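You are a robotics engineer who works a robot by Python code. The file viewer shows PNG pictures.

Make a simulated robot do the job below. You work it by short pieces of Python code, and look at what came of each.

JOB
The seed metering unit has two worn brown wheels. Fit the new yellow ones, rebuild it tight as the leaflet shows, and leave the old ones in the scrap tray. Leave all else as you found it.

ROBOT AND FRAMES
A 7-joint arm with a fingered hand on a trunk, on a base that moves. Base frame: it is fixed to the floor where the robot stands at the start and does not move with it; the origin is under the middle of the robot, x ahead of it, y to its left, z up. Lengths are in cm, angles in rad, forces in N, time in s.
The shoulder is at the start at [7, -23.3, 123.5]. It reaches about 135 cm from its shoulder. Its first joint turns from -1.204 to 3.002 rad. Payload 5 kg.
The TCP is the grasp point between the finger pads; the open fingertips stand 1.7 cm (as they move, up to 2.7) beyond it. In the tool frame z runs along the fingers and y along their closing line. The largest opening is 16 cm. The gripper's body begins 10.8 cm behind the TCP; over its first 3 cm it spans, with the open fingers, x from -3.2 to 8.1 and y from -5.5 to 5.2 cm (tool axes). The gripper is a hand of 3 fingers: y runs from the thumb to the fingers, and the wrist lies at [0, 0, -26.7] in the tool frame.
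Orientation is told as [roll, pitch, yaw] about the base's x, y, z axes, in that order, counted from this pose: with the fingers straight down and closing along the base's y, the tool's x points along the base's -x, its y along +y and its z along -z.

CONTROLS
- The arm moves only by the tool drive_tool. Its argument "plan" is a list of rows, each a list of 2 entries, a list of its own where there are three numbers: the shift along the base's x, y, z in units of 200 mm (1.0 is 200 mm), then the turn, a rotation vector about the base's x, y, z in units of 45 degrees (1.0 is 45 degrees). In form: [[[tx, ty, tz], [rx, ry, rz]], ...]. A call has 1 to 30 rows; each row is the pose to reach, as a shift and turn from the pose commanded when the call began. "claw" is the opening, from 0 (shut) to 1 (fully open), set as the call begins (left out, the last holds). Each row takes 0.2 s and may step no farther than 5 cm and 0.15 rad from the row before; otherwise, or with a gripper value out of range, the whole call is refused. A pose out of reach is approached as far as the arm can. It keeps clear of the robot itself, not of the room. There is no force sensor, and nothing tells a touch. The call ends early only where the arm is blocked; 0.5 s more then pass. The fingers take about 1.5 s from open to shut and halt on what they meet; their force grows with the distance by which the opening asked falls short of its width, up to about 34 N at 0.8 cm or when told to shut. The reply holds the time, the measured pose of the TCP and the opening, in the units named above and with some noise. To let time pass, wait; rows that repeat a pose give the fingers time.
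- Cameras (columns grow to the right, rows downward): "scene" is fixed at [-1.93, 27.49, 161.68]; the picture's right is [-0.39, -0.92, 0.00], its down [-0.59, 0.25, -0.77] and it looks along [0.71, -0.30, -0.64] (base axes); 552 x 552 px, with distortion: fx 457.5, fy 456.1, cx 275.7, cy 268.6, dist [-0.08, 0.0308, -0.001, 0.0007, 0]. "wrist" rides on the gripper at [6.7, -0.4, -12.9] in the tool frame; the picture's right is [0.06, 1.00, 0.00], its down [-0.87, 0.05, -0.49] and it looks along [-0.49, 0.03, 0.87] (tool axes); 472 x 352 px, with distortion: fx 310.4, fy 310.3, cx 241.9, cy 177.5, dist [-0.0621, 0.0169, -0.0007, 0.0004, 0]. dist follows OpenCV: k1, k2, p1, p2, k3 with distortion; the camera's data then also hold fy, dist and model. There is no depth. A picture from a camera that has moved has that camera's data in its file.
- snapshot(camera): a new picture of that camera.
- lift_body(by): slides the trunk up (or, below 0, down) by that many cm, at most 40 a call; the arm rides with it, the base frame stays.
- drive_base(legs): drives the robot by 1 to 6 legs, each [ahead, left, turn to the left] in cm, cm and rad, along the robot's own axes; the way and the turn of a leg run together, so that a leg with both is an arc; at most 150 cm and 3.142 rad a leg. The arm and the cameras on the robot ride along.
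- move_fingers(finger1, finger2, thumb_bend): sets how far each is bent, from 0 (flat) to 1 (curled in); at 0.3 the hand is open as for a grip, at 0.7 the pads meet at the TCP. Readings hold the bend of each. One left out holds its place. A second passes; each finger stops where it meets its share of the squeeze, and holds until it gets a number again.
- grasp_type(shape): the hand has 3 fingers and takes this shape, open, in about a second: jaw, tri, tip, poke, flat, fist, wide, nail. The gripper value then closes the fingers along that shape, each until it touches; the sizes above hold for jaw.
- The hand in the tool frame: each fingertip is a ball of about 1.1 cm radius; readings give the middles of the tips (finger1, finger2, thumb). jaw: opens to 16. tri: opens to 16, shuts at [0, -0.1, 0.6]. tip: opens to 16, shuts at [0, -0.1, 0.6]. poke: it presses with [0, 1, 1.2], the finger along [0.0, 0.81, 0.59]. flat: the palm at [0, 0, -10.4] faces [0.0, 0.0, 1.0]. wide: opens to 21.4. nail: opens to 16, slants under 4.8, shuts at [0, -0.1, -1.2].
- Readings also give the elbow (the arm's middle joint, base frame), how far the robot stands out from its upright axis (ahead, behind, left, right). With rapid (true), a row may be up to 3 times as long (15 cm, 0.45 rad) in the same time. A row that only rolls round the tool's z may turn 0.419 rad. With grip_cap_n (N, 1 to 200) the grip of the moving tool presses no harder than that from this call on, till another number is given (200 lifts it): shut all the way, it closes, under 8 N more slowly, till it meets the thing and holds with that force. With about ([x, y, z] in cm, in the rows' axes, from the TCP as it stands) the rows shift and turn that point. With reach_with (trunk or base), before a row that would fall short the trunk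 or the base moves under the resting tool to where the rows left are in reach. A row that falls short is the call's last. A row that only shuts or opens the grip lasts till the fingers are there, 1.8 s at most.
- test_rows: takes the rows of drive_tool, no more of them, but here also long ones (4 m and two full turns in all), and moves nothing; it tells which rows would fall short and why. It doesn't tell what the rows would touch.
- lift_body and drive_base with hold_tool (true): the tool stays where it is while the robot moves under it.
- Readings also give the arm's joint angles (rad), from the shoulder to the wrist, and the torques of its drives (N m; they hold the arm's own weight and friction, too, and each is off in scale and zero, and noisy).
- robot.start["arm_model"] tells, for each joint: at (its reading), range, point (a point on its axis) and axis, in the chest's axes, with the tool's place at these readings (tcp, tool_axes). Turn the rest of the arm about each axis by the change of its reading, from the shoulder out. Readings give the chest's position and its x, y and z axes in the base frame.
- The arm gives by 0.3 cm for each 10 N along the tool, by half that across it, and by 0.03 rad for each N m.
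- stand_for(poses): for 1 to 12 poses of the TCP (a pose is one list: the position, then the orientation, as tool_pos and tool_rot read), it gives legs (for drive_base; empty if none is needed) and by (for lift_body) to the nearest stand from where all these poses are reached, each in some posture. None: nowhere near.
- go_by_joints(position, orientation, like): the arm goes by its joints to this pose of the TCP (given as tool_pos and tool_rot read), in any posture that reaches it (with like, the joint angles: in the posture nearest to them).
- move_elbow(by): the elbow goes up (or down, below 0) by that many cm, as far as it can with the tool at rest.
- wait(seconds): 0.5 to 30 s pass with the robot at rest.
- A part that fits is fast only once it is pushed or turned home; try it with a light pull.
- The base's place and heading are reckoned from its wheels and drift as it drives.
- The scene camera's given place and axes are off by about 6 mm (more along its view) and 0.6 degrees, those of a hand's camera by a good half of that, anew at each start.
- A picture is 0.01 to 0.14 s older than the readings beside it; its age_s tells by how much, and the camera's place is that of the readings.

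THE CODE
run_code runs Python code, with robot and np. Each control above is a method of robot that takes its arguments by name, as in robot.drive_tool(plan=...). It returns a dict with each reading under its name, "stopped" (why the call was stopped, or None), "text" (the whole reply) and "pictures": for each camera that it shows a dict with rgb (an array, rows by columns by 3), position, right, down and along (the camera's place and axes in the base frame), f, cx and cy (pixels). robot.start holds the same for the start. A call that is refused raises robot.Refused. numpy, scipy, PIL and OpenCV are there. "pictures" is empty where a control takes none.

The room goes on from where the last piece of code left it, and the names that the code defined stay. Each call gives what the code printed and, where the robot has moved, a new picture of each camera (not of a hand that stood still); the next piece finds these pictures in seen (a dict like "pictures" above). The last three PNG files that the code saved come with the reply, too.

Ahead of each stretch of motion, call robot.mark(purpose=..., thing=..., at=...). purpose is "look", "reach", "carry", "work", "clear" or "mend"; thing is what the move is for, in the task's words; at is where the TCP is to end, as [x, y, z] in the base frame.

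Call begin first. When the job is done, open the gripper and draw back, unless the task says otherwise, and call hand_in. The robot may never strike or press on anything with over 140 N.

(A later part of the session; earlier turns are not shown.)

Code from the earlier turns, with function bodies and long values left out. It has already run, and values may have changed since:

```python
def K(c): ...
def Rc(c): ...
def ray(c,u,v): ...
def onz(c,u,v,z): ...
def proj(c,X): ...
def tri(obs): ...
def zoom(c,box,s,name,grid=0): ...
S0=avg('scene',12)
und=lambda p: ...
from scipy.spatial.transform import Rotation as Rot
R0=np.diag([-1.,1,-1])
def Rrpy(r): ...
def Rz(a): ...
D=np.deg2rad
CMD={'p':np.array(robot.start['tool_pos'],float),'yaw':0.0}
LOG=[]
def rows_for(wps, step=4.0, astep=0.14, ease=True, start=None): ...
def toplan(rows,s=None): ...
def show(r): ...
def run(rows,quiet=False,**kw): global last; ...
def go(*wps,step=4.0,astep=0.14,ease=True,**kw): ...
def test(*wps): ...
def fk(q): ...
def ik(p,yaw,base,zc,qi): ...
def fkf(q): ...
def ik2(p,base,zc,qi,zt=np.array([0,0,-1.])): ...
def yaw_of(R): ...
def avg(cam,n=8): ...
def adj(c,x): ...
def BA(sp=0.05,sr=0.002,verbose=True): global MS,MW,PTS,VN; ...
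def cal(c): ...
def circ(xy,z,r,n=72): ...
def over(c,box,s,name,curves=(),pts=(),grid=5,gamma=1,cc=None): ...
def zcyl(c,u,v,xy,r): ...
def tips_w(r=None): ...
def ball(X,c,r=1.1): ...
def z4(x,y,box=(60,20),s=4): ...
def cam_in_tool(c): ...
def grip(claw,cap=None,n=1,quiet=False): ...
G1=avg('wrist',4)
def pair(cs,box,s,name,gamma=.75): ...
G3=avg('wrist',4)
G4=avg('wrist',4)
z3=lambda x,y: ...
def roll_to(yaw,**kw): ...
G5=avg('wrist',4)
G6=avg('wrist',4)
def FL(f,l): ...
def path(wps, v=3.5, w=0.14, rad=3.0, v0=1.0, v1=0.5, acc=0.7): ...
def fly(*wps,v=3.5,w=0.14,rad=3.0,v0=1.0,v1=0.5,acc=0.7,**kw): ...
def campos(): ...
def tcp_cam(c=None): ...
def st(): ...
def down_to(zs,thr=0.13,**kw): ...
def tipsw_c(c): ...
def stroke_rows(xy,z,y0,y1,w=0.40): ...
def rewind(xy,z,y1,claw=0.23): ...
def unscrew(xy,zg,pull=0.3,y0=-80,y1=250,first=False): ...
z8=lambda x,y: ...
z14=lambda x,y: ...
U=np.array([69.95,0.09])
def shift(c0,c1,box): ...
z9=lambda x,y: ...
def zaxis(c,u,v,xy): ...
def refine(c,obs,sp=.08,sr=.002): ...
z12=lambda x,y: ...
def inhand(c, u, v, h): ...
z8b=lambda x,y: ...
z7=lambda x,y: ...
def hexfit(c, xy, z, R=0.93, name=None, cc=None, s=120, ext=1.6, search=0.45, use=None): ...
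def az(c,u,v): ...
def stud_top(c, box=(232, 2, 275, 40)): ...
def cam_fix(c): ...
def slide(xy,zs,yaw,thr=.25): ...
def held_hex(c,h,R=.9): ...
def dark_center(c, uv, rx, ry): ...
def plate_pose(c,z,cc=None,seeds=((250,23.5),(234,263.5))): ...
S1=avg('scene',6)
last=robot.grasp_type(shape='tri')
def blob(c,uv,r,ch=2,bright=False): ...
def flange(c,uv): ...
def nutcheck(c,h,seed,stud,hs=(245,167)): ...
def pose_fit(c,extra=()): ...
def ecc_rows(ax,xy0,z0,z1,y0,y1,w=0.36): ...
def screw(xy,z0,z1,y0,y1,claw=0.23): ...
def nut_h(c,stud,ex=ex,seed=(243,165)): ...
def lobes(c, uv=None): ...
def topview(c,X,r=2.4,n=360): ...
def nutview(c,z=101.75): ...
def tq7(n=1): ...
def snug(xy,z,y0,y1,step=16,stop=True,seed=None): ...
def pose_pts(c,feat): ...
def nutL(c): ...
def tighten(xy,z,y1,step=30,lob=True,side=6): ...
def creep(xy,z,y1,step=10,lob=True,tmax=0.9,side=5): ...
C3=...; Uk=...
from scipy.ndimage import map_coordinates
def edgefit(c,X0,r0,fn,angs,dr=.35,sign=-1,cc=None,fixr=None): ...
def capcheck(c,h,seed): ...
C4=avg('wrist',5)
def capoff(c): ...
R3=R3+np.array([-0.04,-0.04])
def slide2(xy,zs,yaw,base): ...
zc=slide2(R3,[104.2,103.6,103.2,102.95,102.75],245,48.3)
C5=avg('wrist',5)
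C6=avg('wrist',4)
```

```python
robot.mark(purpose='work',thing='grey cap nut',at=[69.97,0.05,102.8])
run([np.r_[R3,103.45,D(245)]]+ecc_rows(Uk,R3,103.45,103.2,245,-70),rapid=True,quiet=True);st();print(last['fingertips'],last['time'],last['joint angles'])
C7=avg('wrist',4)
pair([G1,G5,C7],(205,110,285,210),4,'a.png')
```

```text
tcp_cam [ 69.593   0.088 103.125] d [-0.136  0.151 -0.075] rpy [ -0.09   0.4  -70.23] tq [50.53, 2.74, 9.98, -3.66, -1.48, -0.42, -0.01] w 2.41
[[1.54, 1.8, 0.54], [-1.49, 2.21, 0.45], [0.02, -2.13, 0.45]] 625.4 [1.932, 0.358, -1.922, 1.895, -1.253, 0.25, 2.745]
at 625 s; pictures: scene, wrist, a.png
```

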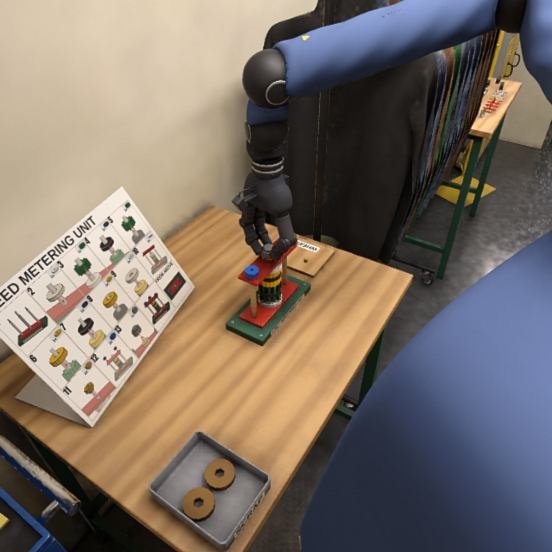

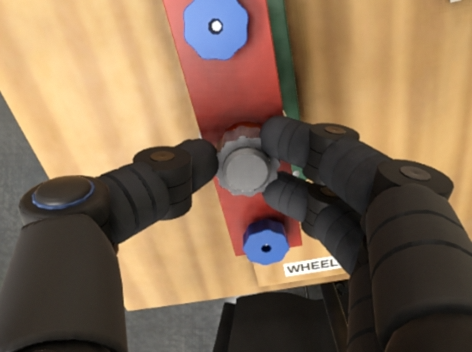

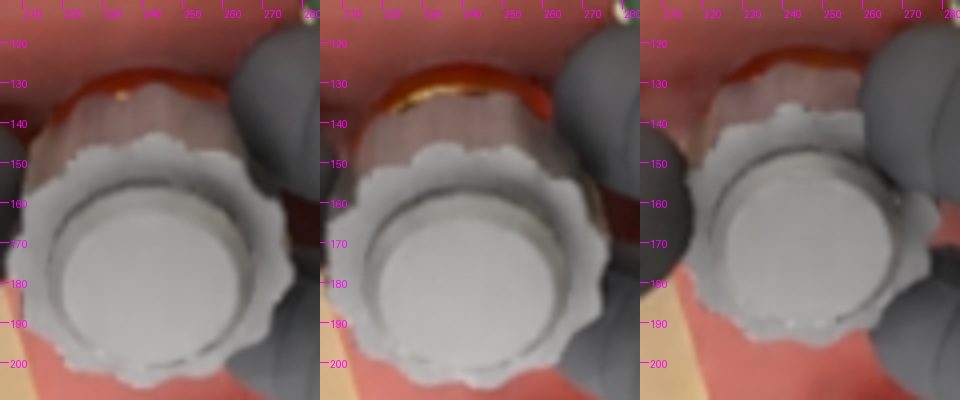

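```python
def caplobes(c,z=102.86):
    cc=cal(c);p,R=tcp_cam(c)
    u0=proj(cc,np.r_[p[:2],z+0.65])[0]
    Xb,rb=edgefit(c,onz(cc,u0[0]+2,u0[1],z+0.65),0.97,lambda a:a.mean(2),np.arange(0,360,10),dr=.25)
    return topview(c,np.r_[Xb[:2],z])
y0=np.rad2deg(CMD['yaw'])
rows=[np.r_[CMD['p'][:2],103.15,CMD['yaw']]]*2+[np.r_[Uk,102.9,CMD['yaw']],np.r_[Uk,102.55,CMD['yaw']]]+stroke_rows(Uk,102.55,y0,80)
run(rows,claw=0.27,quiet=True);st();E0=avg('wrist',4)
grip(0.0,quiet=True);st();print(last['fingertips'])
Es=[]
for yv,z in [(60,102.52),(44,102.5),(28,102.48),(12,102.47),(-4,102.46),(-20,102.45)]:
    run([np.r_[Uk,z,D(yv)]],quiet=True);c=avg('wrist',3);Es.append(c);tq=last['joint torques']
    ya=np.rad2deg(Rot.from_matrix(tcp_cam(c)[1]@R0.T).as_euler('xyz'))[2]
    print(yv,'lag %.2f'%(ya-yv),'z %.2f'%tcp_cam(c)[0][2],tq,[f[1] for f in last['fingertips']])
    if last['stopped'] or tq[6]>0.9 or last['fingertips'][0][1]<1.2 or np.hypot(tq[4],tq[5])>5: break
pair(Es,(205,115,285,210),3,'a.png')
```

```text
tcp_cam [ 69.943   0.179 102.485] d [-0.027  0.129 -0.065] rpy [ 0.02  0.14 80.12] tq [48.07, 2.56, 9.43, -5.58, 0.01, -0.1, 0.07] w 4.39
   tcp_cam [ 69.975   0.19  102.438] d [ 0.005  0.14  -0.112] rpy [ 0.04  0.13 79.9 ] tq [48.66, 1.52, 9.13, -4.99, -0.01, -0.02, -0.16] w 2.24
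[[1.54, 1.96, 0.71], [-1.43, 1.89, 0.62], [-0.02, -2.57, 0.46]]
60 lag 0.30 z 102.49 [47.43, 0.91, 9.91, -3.81, -0.01, 0.83, -0.06] [1.94, 1.72, -2.6]
44 lag -0.10 z 102.54 [46.72, 0.02, 10.37, -3.64, 0.73, 0.91, -0.08] [1.94, 1.72, -2.48]
28 lag 0.08 z 102.41 [46.69, 0.52, 9.86, -3.0, -0.06, 1.59, -0.09] [1.94, 1.72, -2.48]
12 lag 0.03 z 102.59 [47.82, 0.15, 11.23, -3.08, 0.55, 0.86, -0.04] [1.94, 1.72, -2.48]
-4 lag 0.15 z 102.47 [47.76, -0.58, 11.56, -4.29, 0.81, 0.85, -0.08] [1.94, 1.72, -2.48]
-20 lag 0.07 z 102.51 [47.69, -1.11, 12.09, -2.59, 0.97, 0.73, -0.12] [1.94, 1.72, -2.48]
at 635 s; pictures: scene, wrist, a.png
```

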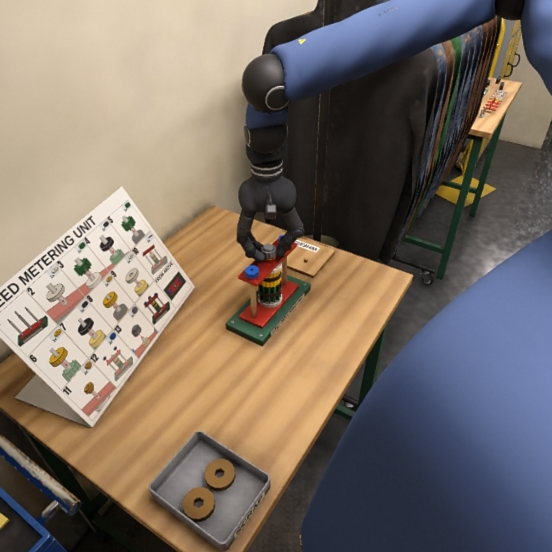

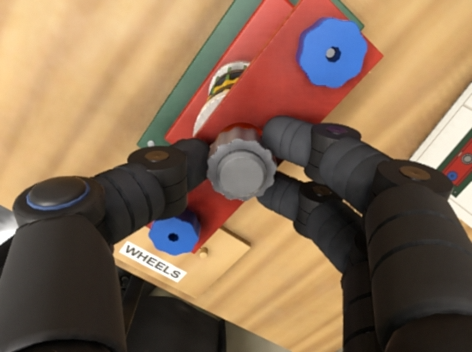

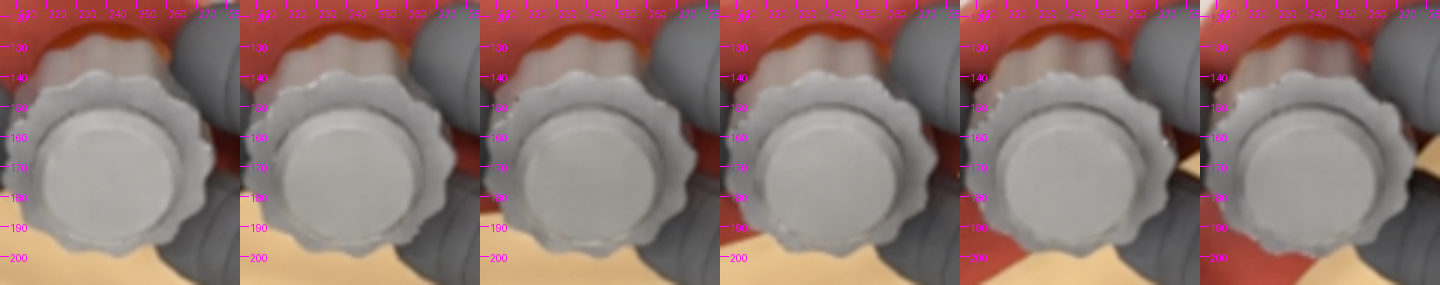

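```python
S2=avg('scene',10);E1=avg('wrist',6)
pair([S0,S2],(250,232,290,272),14,'a.png')
run([np.r_[Uk,102.65,CMD['yaw']],np.r_[Uk,102.85,CMD['yaw']],np.r_[Uk,102.85,CMD['yaw']]],quiet=True);st()
E2=avg('wrist',6)
pair([G1,G4,E1,E2],(205,110,285,210),4,'b.png')
for l in LOG:
    if 24<l['time']<54: print(l['time'],l['tool_pos'],l['joint torques'],l['width'])
```

```text
tcp_cam [ 70.107   0.017 102.564] d [ 0.137 -0.033 -0.286] rpy [ -0.04  -0.18 -19.87] tq [54.47, 1.25, 14.97, -3.95, 1.05, 0.93, 0.0] w 2.26
25.3 [69.96, -0.05, 101.89] [51.36, 0.37, 12.38, -4.68, 0.2, -0.7, -0.18] 2.45
28.5 [70.05, -0.02, 102.18] [49.2, 1.01, 12.53, -2.37, 1.61, 0.37, -0.19] 2.39
34.5 [70.02, 0.13, 102.24] [46.7, 2.12, 9.91, -4.2, 1.16, 0.9, 0.14] 2.37
34.8 [70.02, 0.13, 102.29] [52.43, 3.31, 12.04, -5.8, 0.75, 0.72, 0.02] 2.37
35.5 [70.0, 0.13, 102.52] [47.91, 2.6, 9.67, -5.14, 0.65, 0.02, -0.15] 2.8
36.2 [70.04, 0.14, 102.53] [45.95, 2.75, 8.75, -5.42, -0.07, -0.02, -0.01] 4.46
40.2 [70.0, -0.04, 102.41] [50.26, -0.04, 12.29, -3.19, 0.03, -0.18, 0.04] 4.42
41.5 [69.95, -0.01, 102.4] [50.7, 1.91, 11.16, -3.53, 0.28, -0.32, -0.08] 2.52
48.1 [70.14, 0.09, 102.73] [46.48, 0.57, 9.75, -3.73, 1.22, 0.65, 0.03] 2.46
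50.6 [69.88, 0.0, 102.8] [46.4, 2.69, 8.96, -5.37, -0.36, -0.18, -0.13] 2.46
51.4 [69.96, -0.04, 103.22] [47.64, 2.12, 9.28, -6.08, 0.07, 0.13, -0.17] 2.46
53.0 [69.82, 0.07, 106.49] [47.12, 1.51, 8.61, -5.69, 0.07, 0.04, 0.0] 2.46
at 635 s; pictures: scene, wrist, a.png, b.png
```

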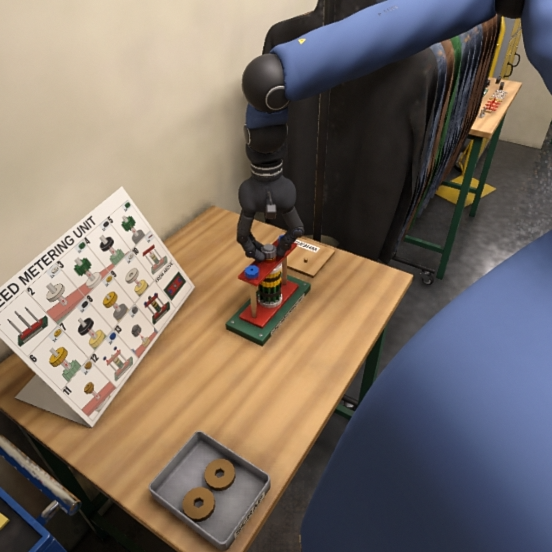

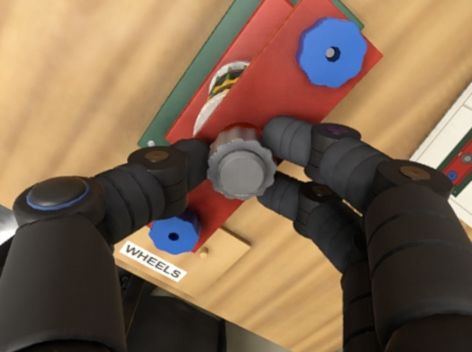

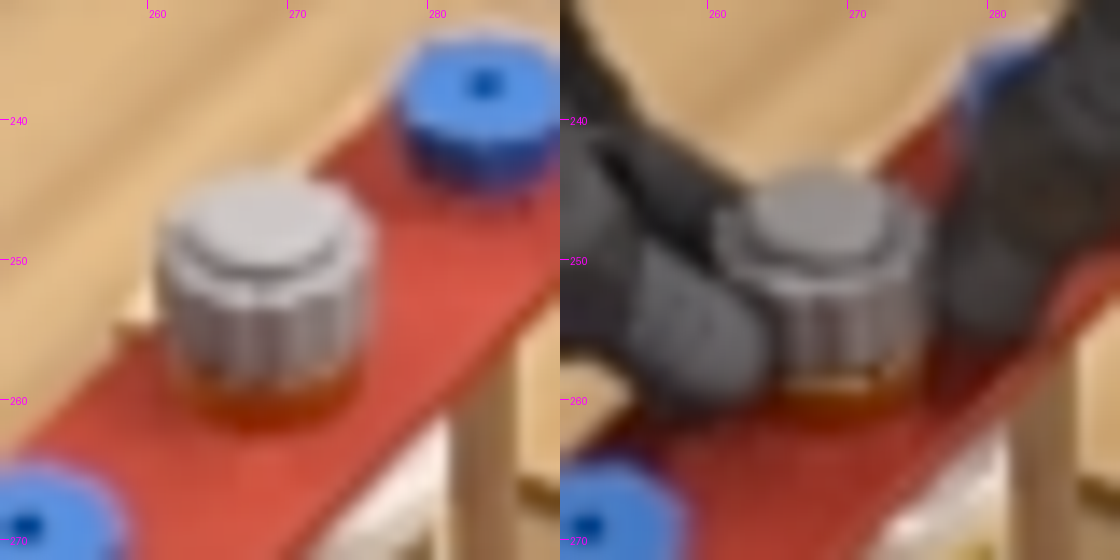

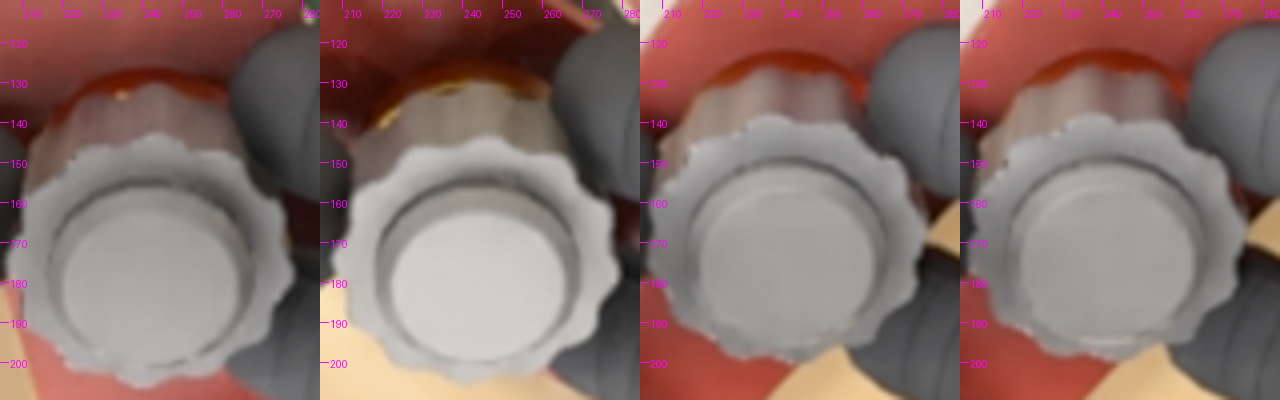

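```python
def capturn(z0,z1,y1,step=45,side=5.5):
    out=[];ys=np.rad2deg(CMD['yaw'])
    while np.rad2deg(CMD['yaw'])>y1+.5:
        y0=np.rad2deg(CMD['yaw']);s=step if last['joint torques'][6]<0.12 else 16;yv=max(y1,y0-s);z=z0+(z1-z0)*(ys-yv)/(ys-y1)
        run([np.r_[CMD['p'][:2],z,D((y0+yv)/2)],np.r_[CMD['p'][:2],z,D(yv)]],quiet=True,rapid=True);c=avg('wrist',2);out.append(c);tq=last['joint torques']
        ya=np.rad2deg(Rot.from_matrix(tcp_cam(c)[1]@R0.T).as_euler('xyz'))[2]
        print('%.0f lag %.2f'%(yv,(ya-yv+180)%360-180),'z %.2f'%tcp_cam(c)[0][2],tq,[f[1] for f in last['fingertips']])
        if last['stopped'] or tq[6]>0.9 or last['fingertips'][0][1]<1.3 or np.hypot(tq[4],tq[5])>side: return out,True
    return out,False
run([np.r_[Uk,102.5,CMD['yaw']]],quiet=True)
Es,done=capturn(102.48,102.46,-70,step=25)
if not done and last['joint torques'][6]<0.12:
    rewind(Uk,102.5,245,claw=0.27);grip(0.0,quiet=True);st();print(last['fingertips'])
    Es,done=capturn(102.5,102.35,-70)
pair(Es[-6:],(205,115,285,210),3,'a.png')
```

```text
-45 lag -0.10 z 102.45 [49.06, 0.12, 12.57, -2.67, 0.9, 0.31, -0.13] [1.84, 1.72, -2.48]
-70 lag 0.29 z 102.50 [48.76, 0.35, 12.68, -2.67, 0.93, 0.03, -0.3] [1.84, 1.72, -2.48]
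   tcp_cam [ 69.949   0.04  102.514] d [-0.021 -0.01   0.014] rpy [  -0.07   -0.19 -114.95] tq [45.68, 3.76, 6.98, -5.38, 0.28, 0.28, -0.05] w 2.66
[[1.58, 2.16, 0.71], [-1.47, 2.27, 0.58], [-0.07, -2.83, 0.44]]
200 lag 0.15 z 102.39 [47.46, 1.49, 9.31, -4.68, 0.69, 0.52, -0.04] [2.0, 1.99, -2.4]
155 lag -0.23 z 102.47 [47.22, 1.2, 10.09, -4.23, 0.08, 0.94, -0.12] [2.0, 1.91, -2.52]
110 lag -0.19 z 102.37 [47.36, 0.87, 10.57, -3.21, -0.53, 1.47, -0.07] [1.89, 1.91, -2.52]
65 lag -0.01 z 102.32 [48.26, 0.58, 11.92, -4.47, 0.92, 0.66, -0.01] [1.89, 1.91, -2.52]
20 lag -0.35 z 102.31 [49.6, -1.08, 11.72, -2.09, 1.26, 0.25, -0.04] [1.89, 1.91, -2.52]
-25 lag -0.31 z 102.49 [49.62, 0.96, 12.9, -3.49, 0.69, -0.78, -0.08] [1.89, 1.91, -2.52]
-70 lag -0.23 z 102.41 [50.05, 0.12, 11.77, -2.64, 0.43, 0.0, -0.03] [1.89, 1.91, -2.52]
at 650 s; pictures: scene, wrist, a.png
```

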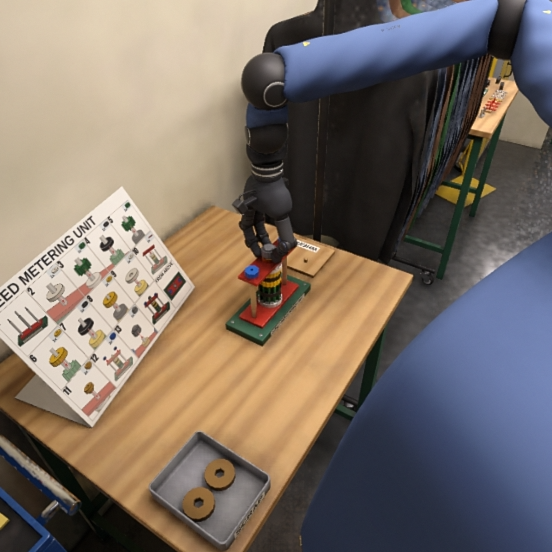

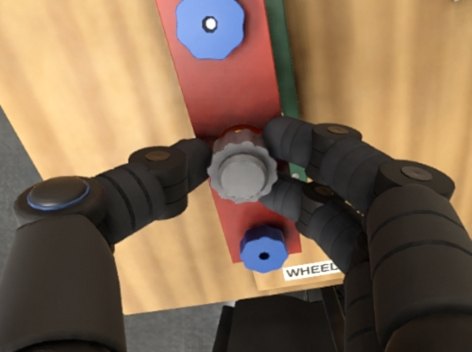

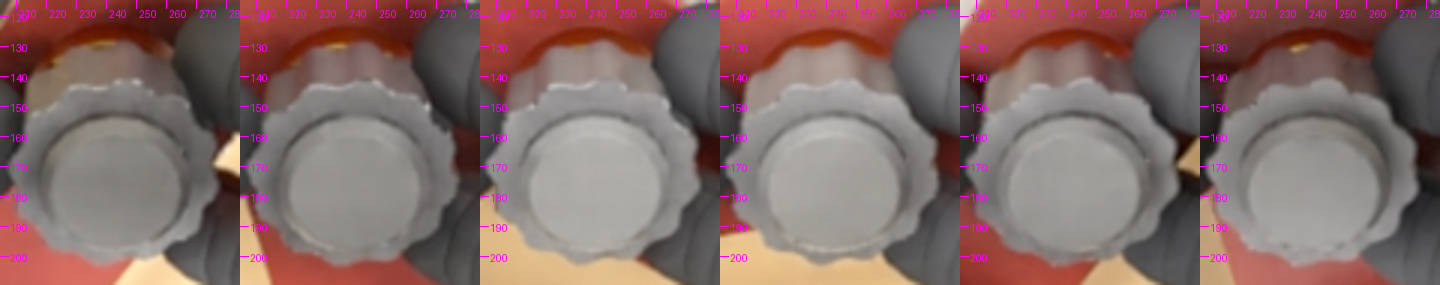

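```python
E3=avg('wrist',5)
rewind(Uk,102.45,200,claw=0.27);S3=avg('scene',8);grip(0.0,quiet=True);st();print(last['fingertips'])
Es,done=capturn(102.45,102.33,-70,step=36)
S4=avg('scene',8)
pair(Es[-6:],(205,115,285,210),3,'a.png')
pair([S0,S3,S4],(252,236,286,268),13,'b.png')
```

```text
tcp_cam [ 69.85    0.025 102.433] d [-0.12  -0.025 -0.017] rpy [   0.04   -0.34 -159.98] tq [47.93, 2.0, 10.05, -5.42, 0.14, -0.24, 0.07] w 2.6
[[1.51, 1.96, 0.55], [-1.56, 2.14, 0.58], [-0.01, -2.49, 0.46]]
164 lag -0.08 z 102.36 [47.15, 2.88, 11.02, -4.9, 0.69, 0.49, -0.05] [1.96, 2.0, -2.49]
128 lag 0.24 z 102.44 [47.47, 0.63, 11.18, -3.05, -0.18, 1.18, -0.06] [1.86, 2.0, -2.49]
92 lag -0.15 z 102.34 [48.22, -0.82, 12.38, -3.64, 1.19, 0.47, -0.05] [1.86, 2.0, -2.49]
56 lag -0.05 z 102.42 [49.59, -1.19, 12.79, -2.39, 1.28, 0.88, -0.11] [1.86, 1.83, -2.49]
20 lag -0.10 z 102.24 [47.86, -0.72, 11.81, -4.04, 0.78, -0.16, -0.08] [1.86, 1.83, -2.49]
-16 lag -0.11 z 102.23 [49.49, 0.15, 12.36, -2.74, 1.03, 0.2, 0.11] [1.86, 1.83, -2.49]
-52 lag -0.04 z 102.32 [50.43, 0.77, 13.16, -3.49, 0.94, 0.31, -0.06] [1.86, 1.83, -2.49]
-70 lag -0.03 z 102.34 [48.58, -0.55, 11.71, -2.46, 1.26, 0.84, -0.13] [1.86, 2.04, -2.49]
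at 663 s; pictures: scene, wrist, a.png, b.png
```

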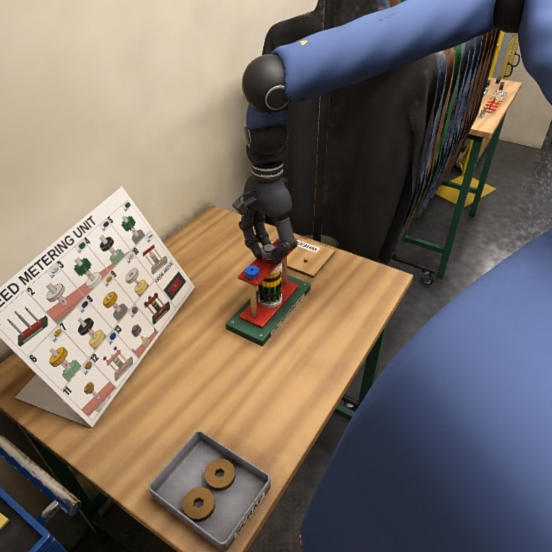

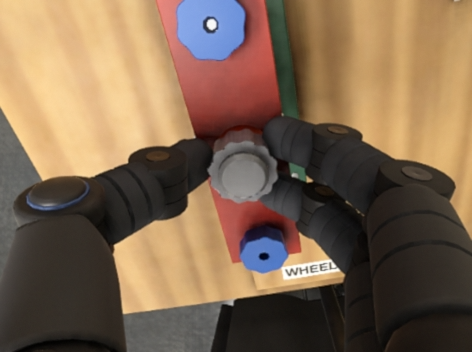

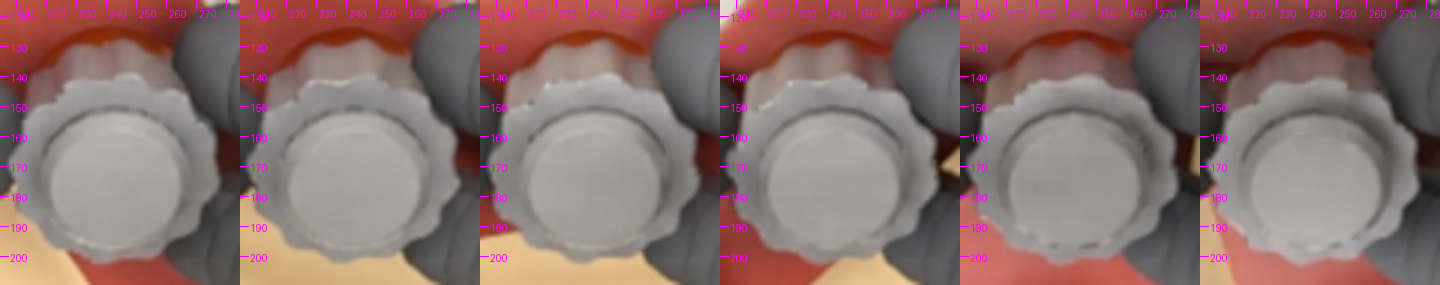

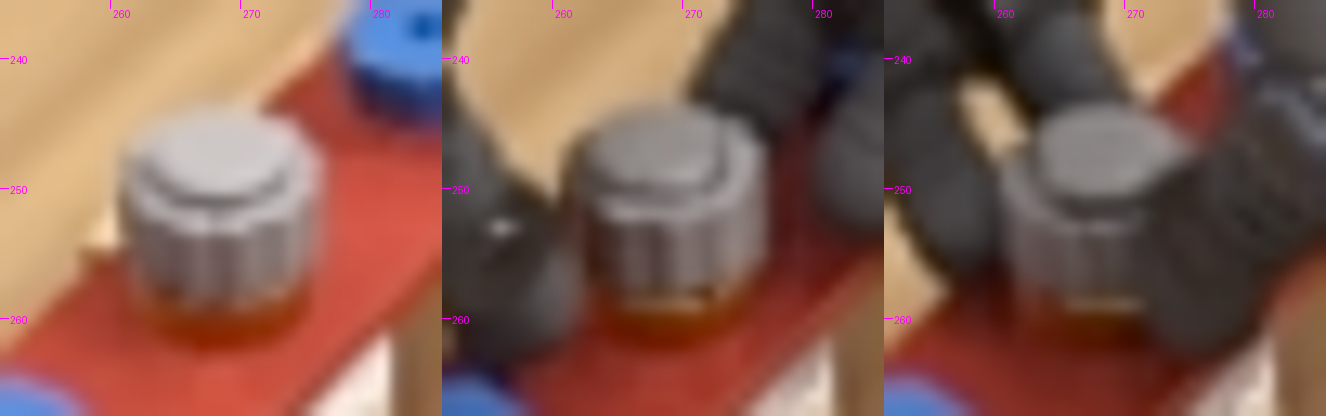

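```python
import matplotlib; matplotlib.use('Agg'); import matplotlib.pyplot as plt
S4=avg('scene',16)
fig,ax=plt.subplots(1,1,figsize=(12,6))
for n in ['S0','S2','S3','S4']:
    g=globals()[n]['rgb'].astype(float)[...,2];vs=np.arange(240,265,.05)
    pr=np.mean([map_coordinates(g,[vs,np.full_like(vs,u)],order=3) for u in (266.5,267.5,268.5,269.5)],0);pr=pr/pr[(vs>245)&(vs<248)].mean()
    m=(vs>249)&(vs<253);print(n,'dark line',vs[m][pr[m].argmin()].round(2));ax.plot(vs,pr,label=n)
ax.legend();ax.grid();fig.savefig('a.png')
pair([S1,S2,S3,S4],(250,262,290,312),8,'b.png')
pair([G1,G5,E3,Es[-1]],(205,112,285,210),4,'c.png')
```

```text
Traceback (most recent call last):
  File "code142", line 1, in <module>
    import matplotlib; matplotlib.use('Agg'); import matplotlib.pyplot as plt
    ^^^^^^^^^^^^^^^^^
ModuleNotFoundError: No module named 'matplotlib'
at 663 s; pictures: none, as the robot has not moved
```

```python
S4=avg('scene',16)
for n in ['S0','S2','S3','S4']:
    g=globals()[n]['rgb'].astype(float)[...,2];vs=np.arange(240,265,.05)
    pr=np.mean([map_coordinates(g,[vs,np.full_like(vs,u)],order=3) for u in (266.5,267.5,268.5,269.5)],0);pr=pr/pr[(vs>245)&(vs<248)].mean()
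    m=(vs>249)&(vs<253);m2=(vs>247.5)&(vs<251);d=np.gradient(pr)
    print(n,'dark line',vs[m][pr[m].argmin()].round(2),'edge',vs[m2][d[m2].argmin()].round(2),(pr[::20]*100).round().astype(int))
pair([S1,S2,S3,S4],(250,262,290,312),8,'b.png')
pair([G1,G5,E3,Es[-1]],(205,112,285,210),4,'c.png')
```

```text
S0 dark line 251.1 edge 250.4 [ 59  56  57  64  82  96 100 101 101 101  90  47  73  82  44  37  36  33
  28  17   5   1   1  15  23]
S2 dark line 250.5 edge 249.55 [ 81  79  83  90  89  95 100 101 101  95  64  65 101  63  45  45  42  37
  24  29   2   0   1  12  20]
S3 dark line 252.95 edge 249.5 [ 87  86  87  92  91  94 100 101 104 103  74  78  99  58  45  46  45  41
  27  28   2   0   1  15  23]
S4 dark line 251.6 edge 250.5 [ 53  47  42  40  80 103  99 100  99 100  89  40  34  64  43  41  40  34
  27  33   3   0   0   7  13]
at 663 s; pictures: b.png, c.png
```

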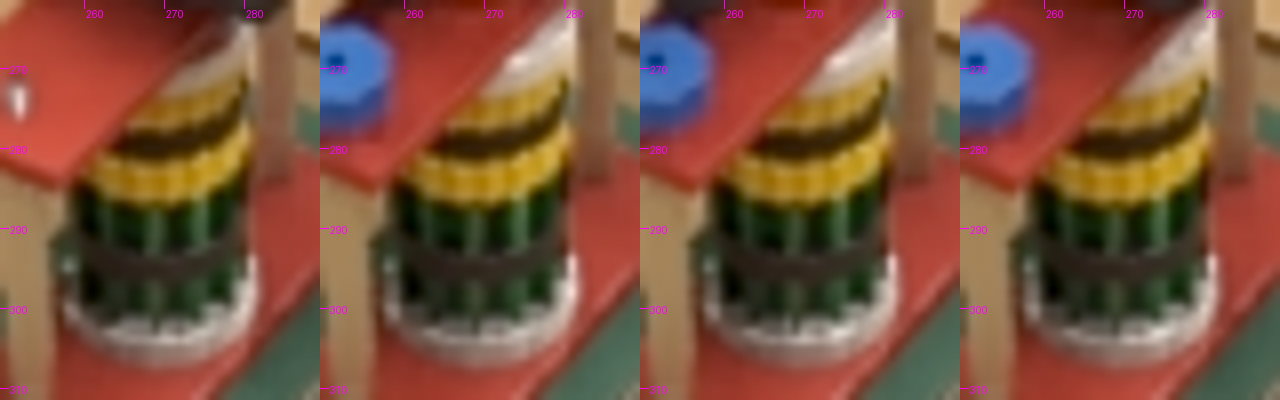

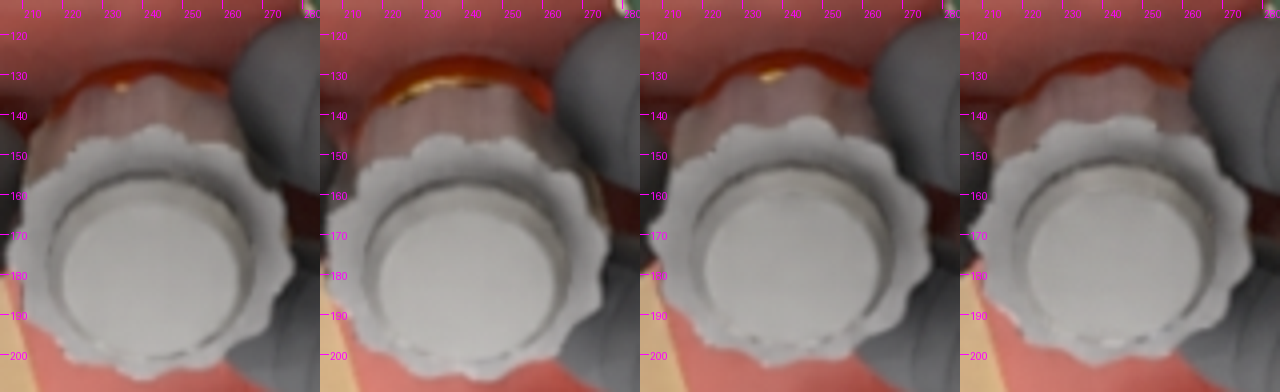

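```python
robot.mark(purpose='mend',thing='grey cap nut',at=[69.97,0.05,102.3])
rewind(Uk,102.7,245,claw=0.27);st();F0=avg('wrist',6);S5=avg('scene',8)
grip(0.0,quiet=True,n=2);st();print(last['fingertips']);F1=avg('wrist',4)
run([np.r_[Uk,102.5,D(245)],np.r_[Uk,102.35,D(245)]],quiet=True);st();F2=avg('wrist',4)
rows=ecc_rows(Uk,Uk,102.35,102.25,245,90);run(rows,rapid=True,quiet=True);st();F3=avg('wrist',4);print(last['fingertips'])
pair([F0,F1,F2,F3],(205,112,285,210),4,'c.png')
```

```text
tcp_cam [ 69.915   0.155 102.772] d [-0.055  0.105  0.072] rpy [  -0.05   -0.18 -114.6 ] tq [45.98, 3.23, 5.85, -6.62, 0.0, -0.07, 0.01] w 4.41
   tcp_cam [ 69.881   0.024 102.652] d [-0.089 -0.026 -0.048] rpy [  -0.21   -0.26 -114.88] tq [45.29, 4.35, 7.39, -5.34, 0.44, 0.31, -0.07] w 2.74
[[1.5, 2.01, 0.58], [-1.51, 1.96, 0.57], [0.05, -2.73, 0.39]]
   tcp_cam [ 69.963  -0.054 102.574] d [-0.007 -0.104  0.224] rpy [  -0.13   -0.18 -114.92] tq [43.15, 3.19, 6.33, -6.4, 0.56, -1.15, -0.12] w 2.65
   tcp_cam [ 69.889   0.235 102.48 ] d [-0.081  0.185  0.23 ] rpy [ 0.01  0.02 89.71] tq [45.81, -1.47, 9.54, -2.94, 0.79, 0.13, -0.3] w 2.65
[[1.5, 1.84, 0.59], [-1.49, 1.91, 0.52], [-0.09, -2.45, 0.3]]
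at 672 s; pictures: scene, wrist, c.png
```

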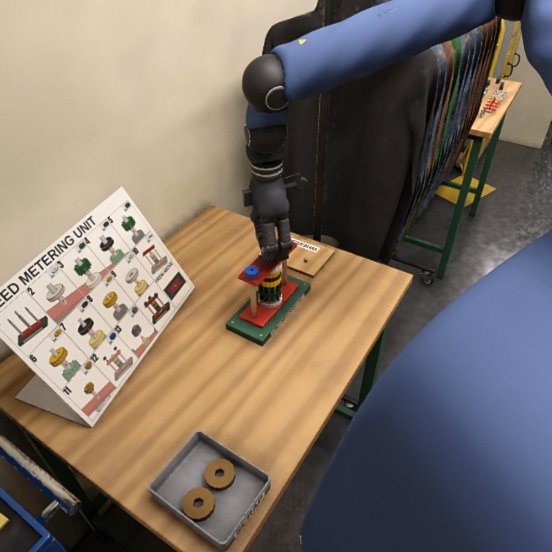

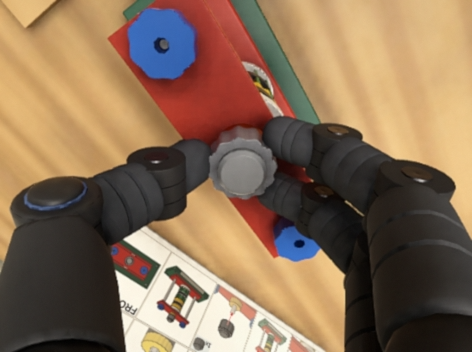

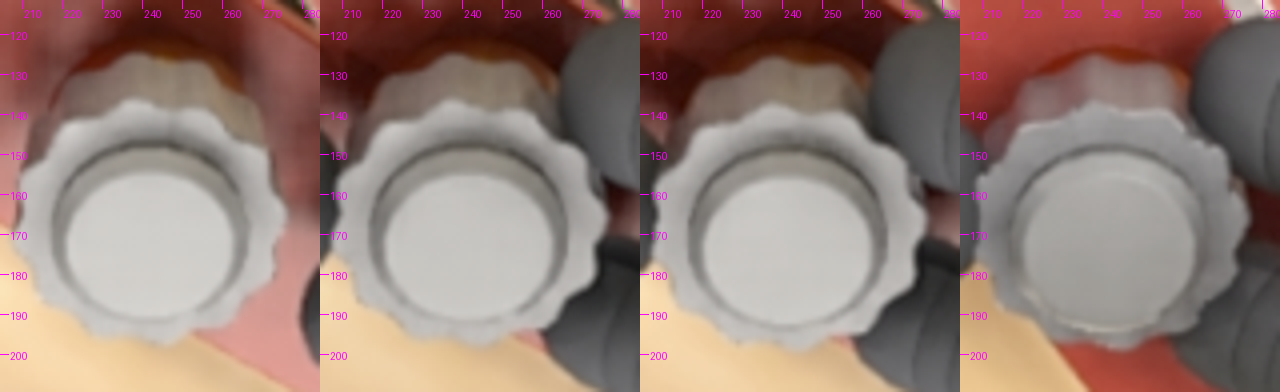

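```python
Es,done=capturn(102.22,102.15,-70,step=40)
S6=avg('scene',12);F4=avg('wrist',6)
def prof(n):
    g=globals()[n]['rgb'].astype(float)[...,2];vs=np.arange(240,265,.05)
    pr=np.mean([map_coordinates(g,[vs,np.full_like(vs,u)],order=3) for u in (266.5,267.5,268.5,269.5)],0);pr=pr/pr[(vs>245)&(vs<248)].mean()
    m2=(vs>247.5)&(vs<251);d=np.gradient(pr)
    print(n,'edge',vs[m2][d[m2].argmin()].round(2),(pr[::20]*100).round().astype(int))
for n in ['S0','S3','S4','S5','S6']: prof(n)
pair([S0,S4,S5,S6],(254,238,284,266),11,'b.png')
pair([G1,E3,F4],(205,112,285,210),4,'c.png')
```

```text
50 lag 0.22 z 102.39 [47.04, -0.75, 10.58, -3.38, 0.78, -0.36, -0.11] [1.84, 1.91, -2.45]
10 lag 0.19 z 102.41 [46.33, 0.13, 11.46, -3.4, 0.94, -0.07, -0.1] [1.84, 1.91, -2.45]
-30 lag 0.13 z 102.37 [46.21, 0.45, 10.52, -3.82, 0.67, -1.85, -0.15] [1.84, 1.91, -2.45]
-70 lag 0.16 z 102.36 [44.35, -1.19, 9.66, -2.17, 1.27, -0.26, -0.05] [1.84, 1.91, -2.45]
S0 edge 250.4 [ 59  56  57  64  82  96 100 101 101 101  90  47  73  82  44  37  36  33
  28  17   5   1   1  15  23]
S3 edge 249.5 [ 87  86  87  92  91  94 100 101 104 103  74  78  99  58  45  46  45  41
  27  28   2   0   1  15  23]
S4 edge 250.5 [ 53  47  42  40  80 103  99 100  99 100  89  40  34  64  43  41  40  34
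  27  33   3   0   0   7  13]
S5 edge 249.0 [123 123 122 122 122 125 109  85  84  73  58  44  31  31  53  36  36  41
  39  29  29  47  44  42  38]
S6 edge 250.95 [ 48  49  45  40  50  92 100 101 100 101  92  62  56 122  66  35  32  31
  29  25  11   4   1   7  14]
at 675 s; pictures: scene, wrist, b.png, c.png
```

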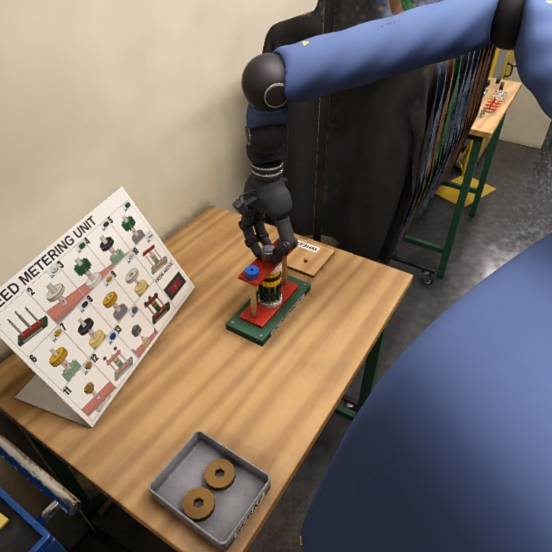

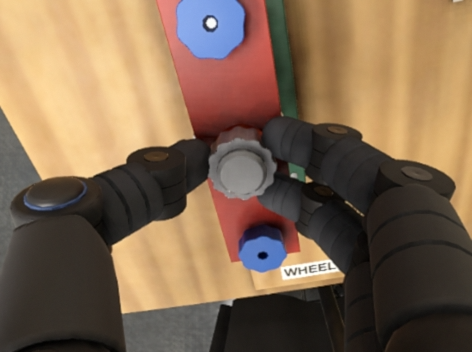

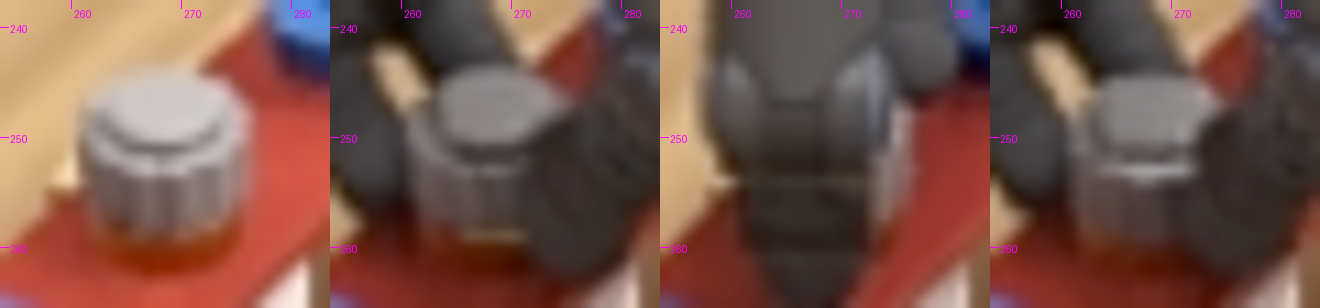

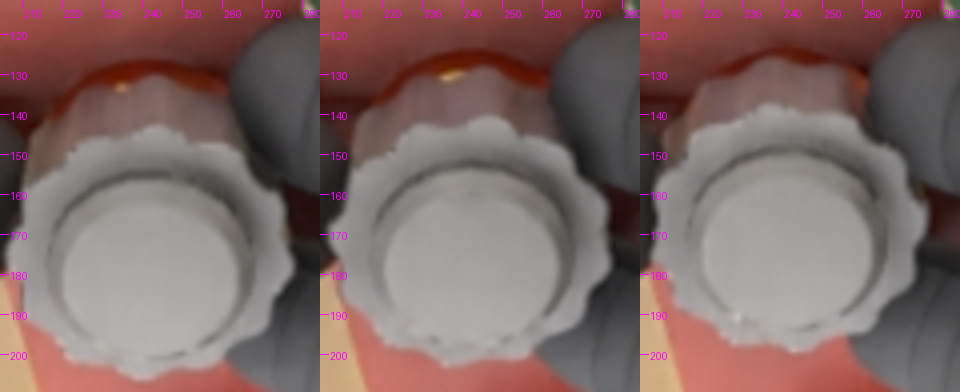

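```python
S7=avg('scene',20)
zoom(S7,(0,180,200,430),5,'a.png')
zoom(F3,(100,220,330,352),6,'b.png')
# which wrist pictures show the leaflet's lower rows best
cands=[]
Xl=np.array(PTS['leaf'])
for k,v in list(globals().items()):
    if isinstance(v,dict) and 'rgb' in v and v['rgb'].shape[0]==352:
        a=v['rgb'].astype(int);w=((a.min(2)>150)&(a.max(2)-a.min(2)<35)).sum();cands.append((int(w),k))
print(sorted(cands)[::-1][:20])
```

```text
[(16667, 'O4'), (13692, 'E0'), (10293, 'O3'), (10011, 'cA'), (10011, 'WA'), (9766, 'F3'), (9501, 'O8'), (9389, 'J3'), (9188, 'O5'), (9156, 'B1'), (9132, 'E5'), (8170, 'B8'), (8138, 'Y0'), (8033, 'Q13'), (8032, 'B7'), (8016, 'V7'), (7755, 'O1'), (6922, 'O6'), (6833, 'J4'), (6641, 'T1')]
at 675 s; pictures: a.png, b.png
```

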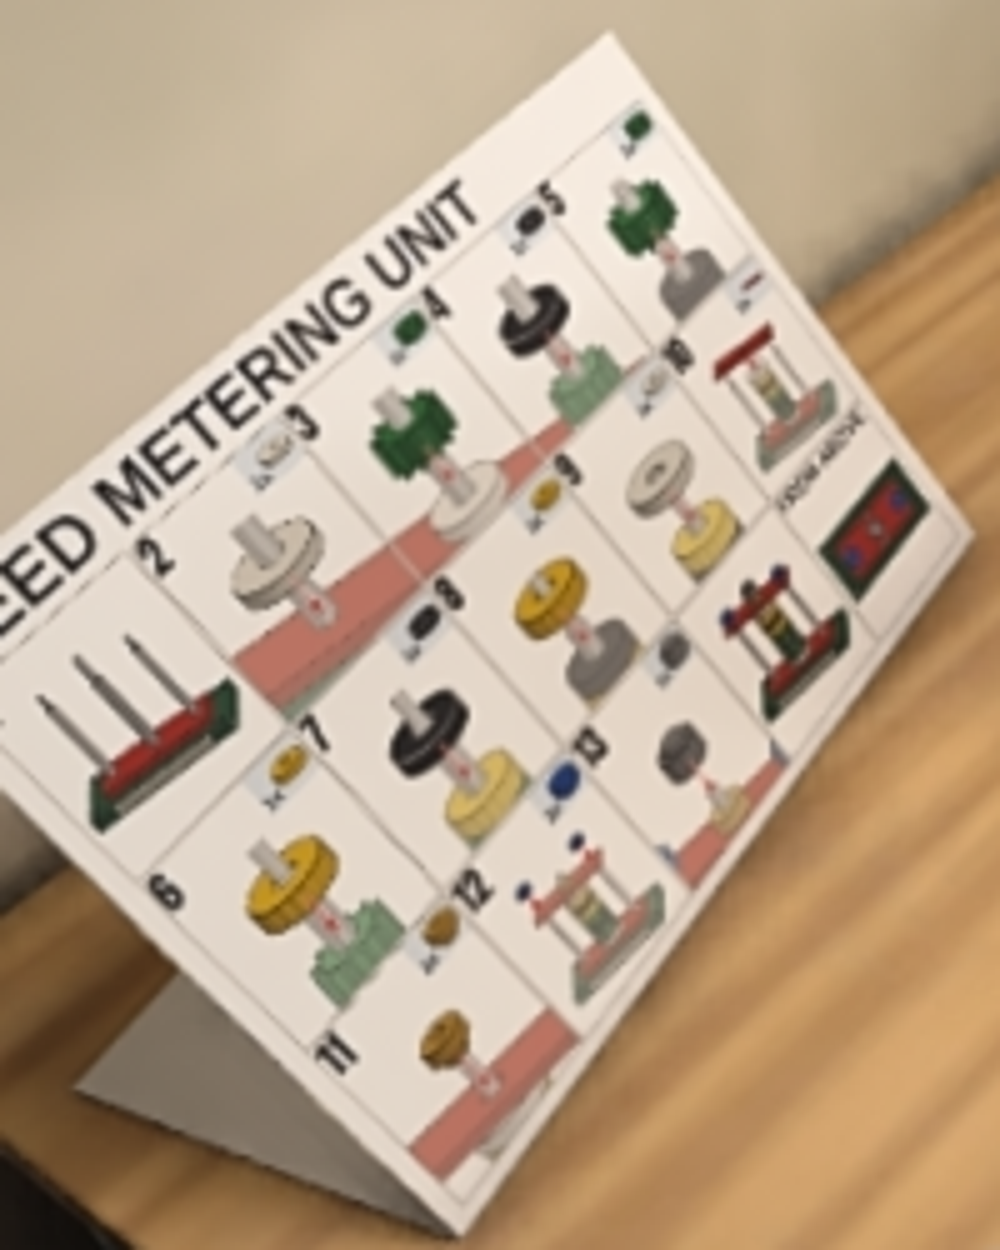

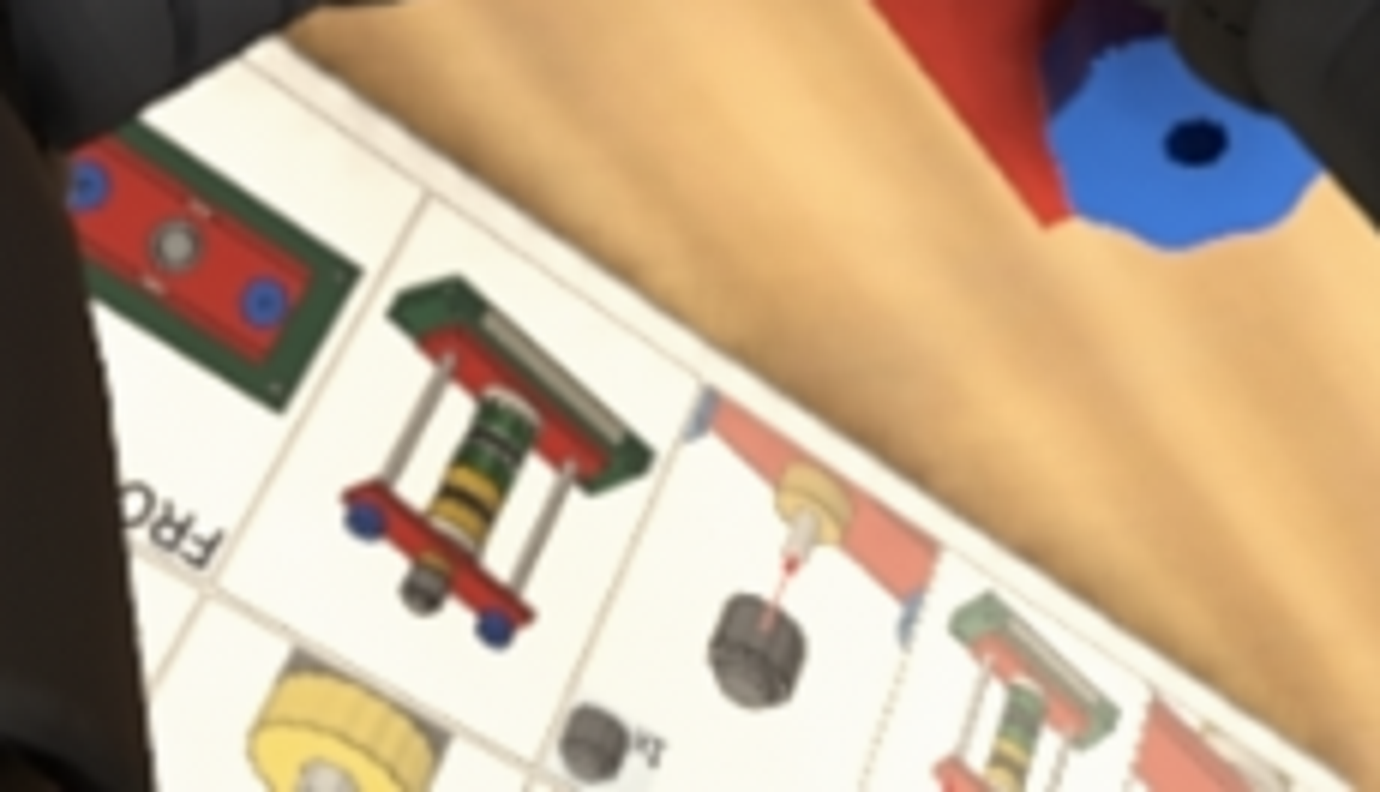

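```python
robot.mark(purpose='clear',thing='grey cap nut',at=[62,-12,116])
run([np.r_[Uk,102.25,CMD['yaw']]]+[np.r_[Uk,102.35,CMD['yaw']]]*3,claw=0.28,quiet=True);st()
F5=avg('wrist',8)
go((*Uk,109,-70),step=2.5,quiet=True);st()
F6=avg('wrist',8);S8=avg('scene',20)
for n in ['S0','S3','S6','S8']: prof(n)
pair([S0,S8],(235,228,300,305),9,'b.png')
pair([G1,F4,F5],(205,112,285,210),4,'c.png')
```

```text
tcp_cam [ 70.02    0.08  102.252] d [ 0.05   0.03  -0.098] rpy [ -0.07   0.17 -69.81] tq [50.6, 0.5, 12.02, -3.31, 0.12, -0.08, -0.04] w 4.39
   tcp_cam [ 69.931  -0.041 108.98 ] d [-0.039 -0.091 -0.02 ] rpy [  0.1    0.28 -69.78] tq [47.35, 0.9, 11.48, -5.14, 0.15, 0.19, -0.12] w 4.48
S0 edge 250.4 [ 59  56  57  64  82  96 100 101 101 101  90  47  73  82  44  37  36  33
  28  17   5   1   1  15  23]
S3 edge 249.5 [ 87  86  87  92  91  94 100 101 104 103  74  78  99  58  45  46  45  41
  27  28   2   0   1  15  23]
S6 edge 250.95 [ 48  49  45  40  50  92 100 101 100 101  92  62  56 122  66  35  32  31
  29  25  11   4   1   7  14]
S8 edge 250.95 [ 78  74  74  80  92  91  99 104 105 106 100  76  56 104  71  47  44  43
  40  34  16   4   3  17  27]
at 679 s; pictures: scene, wrist, b.png, c.png
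```

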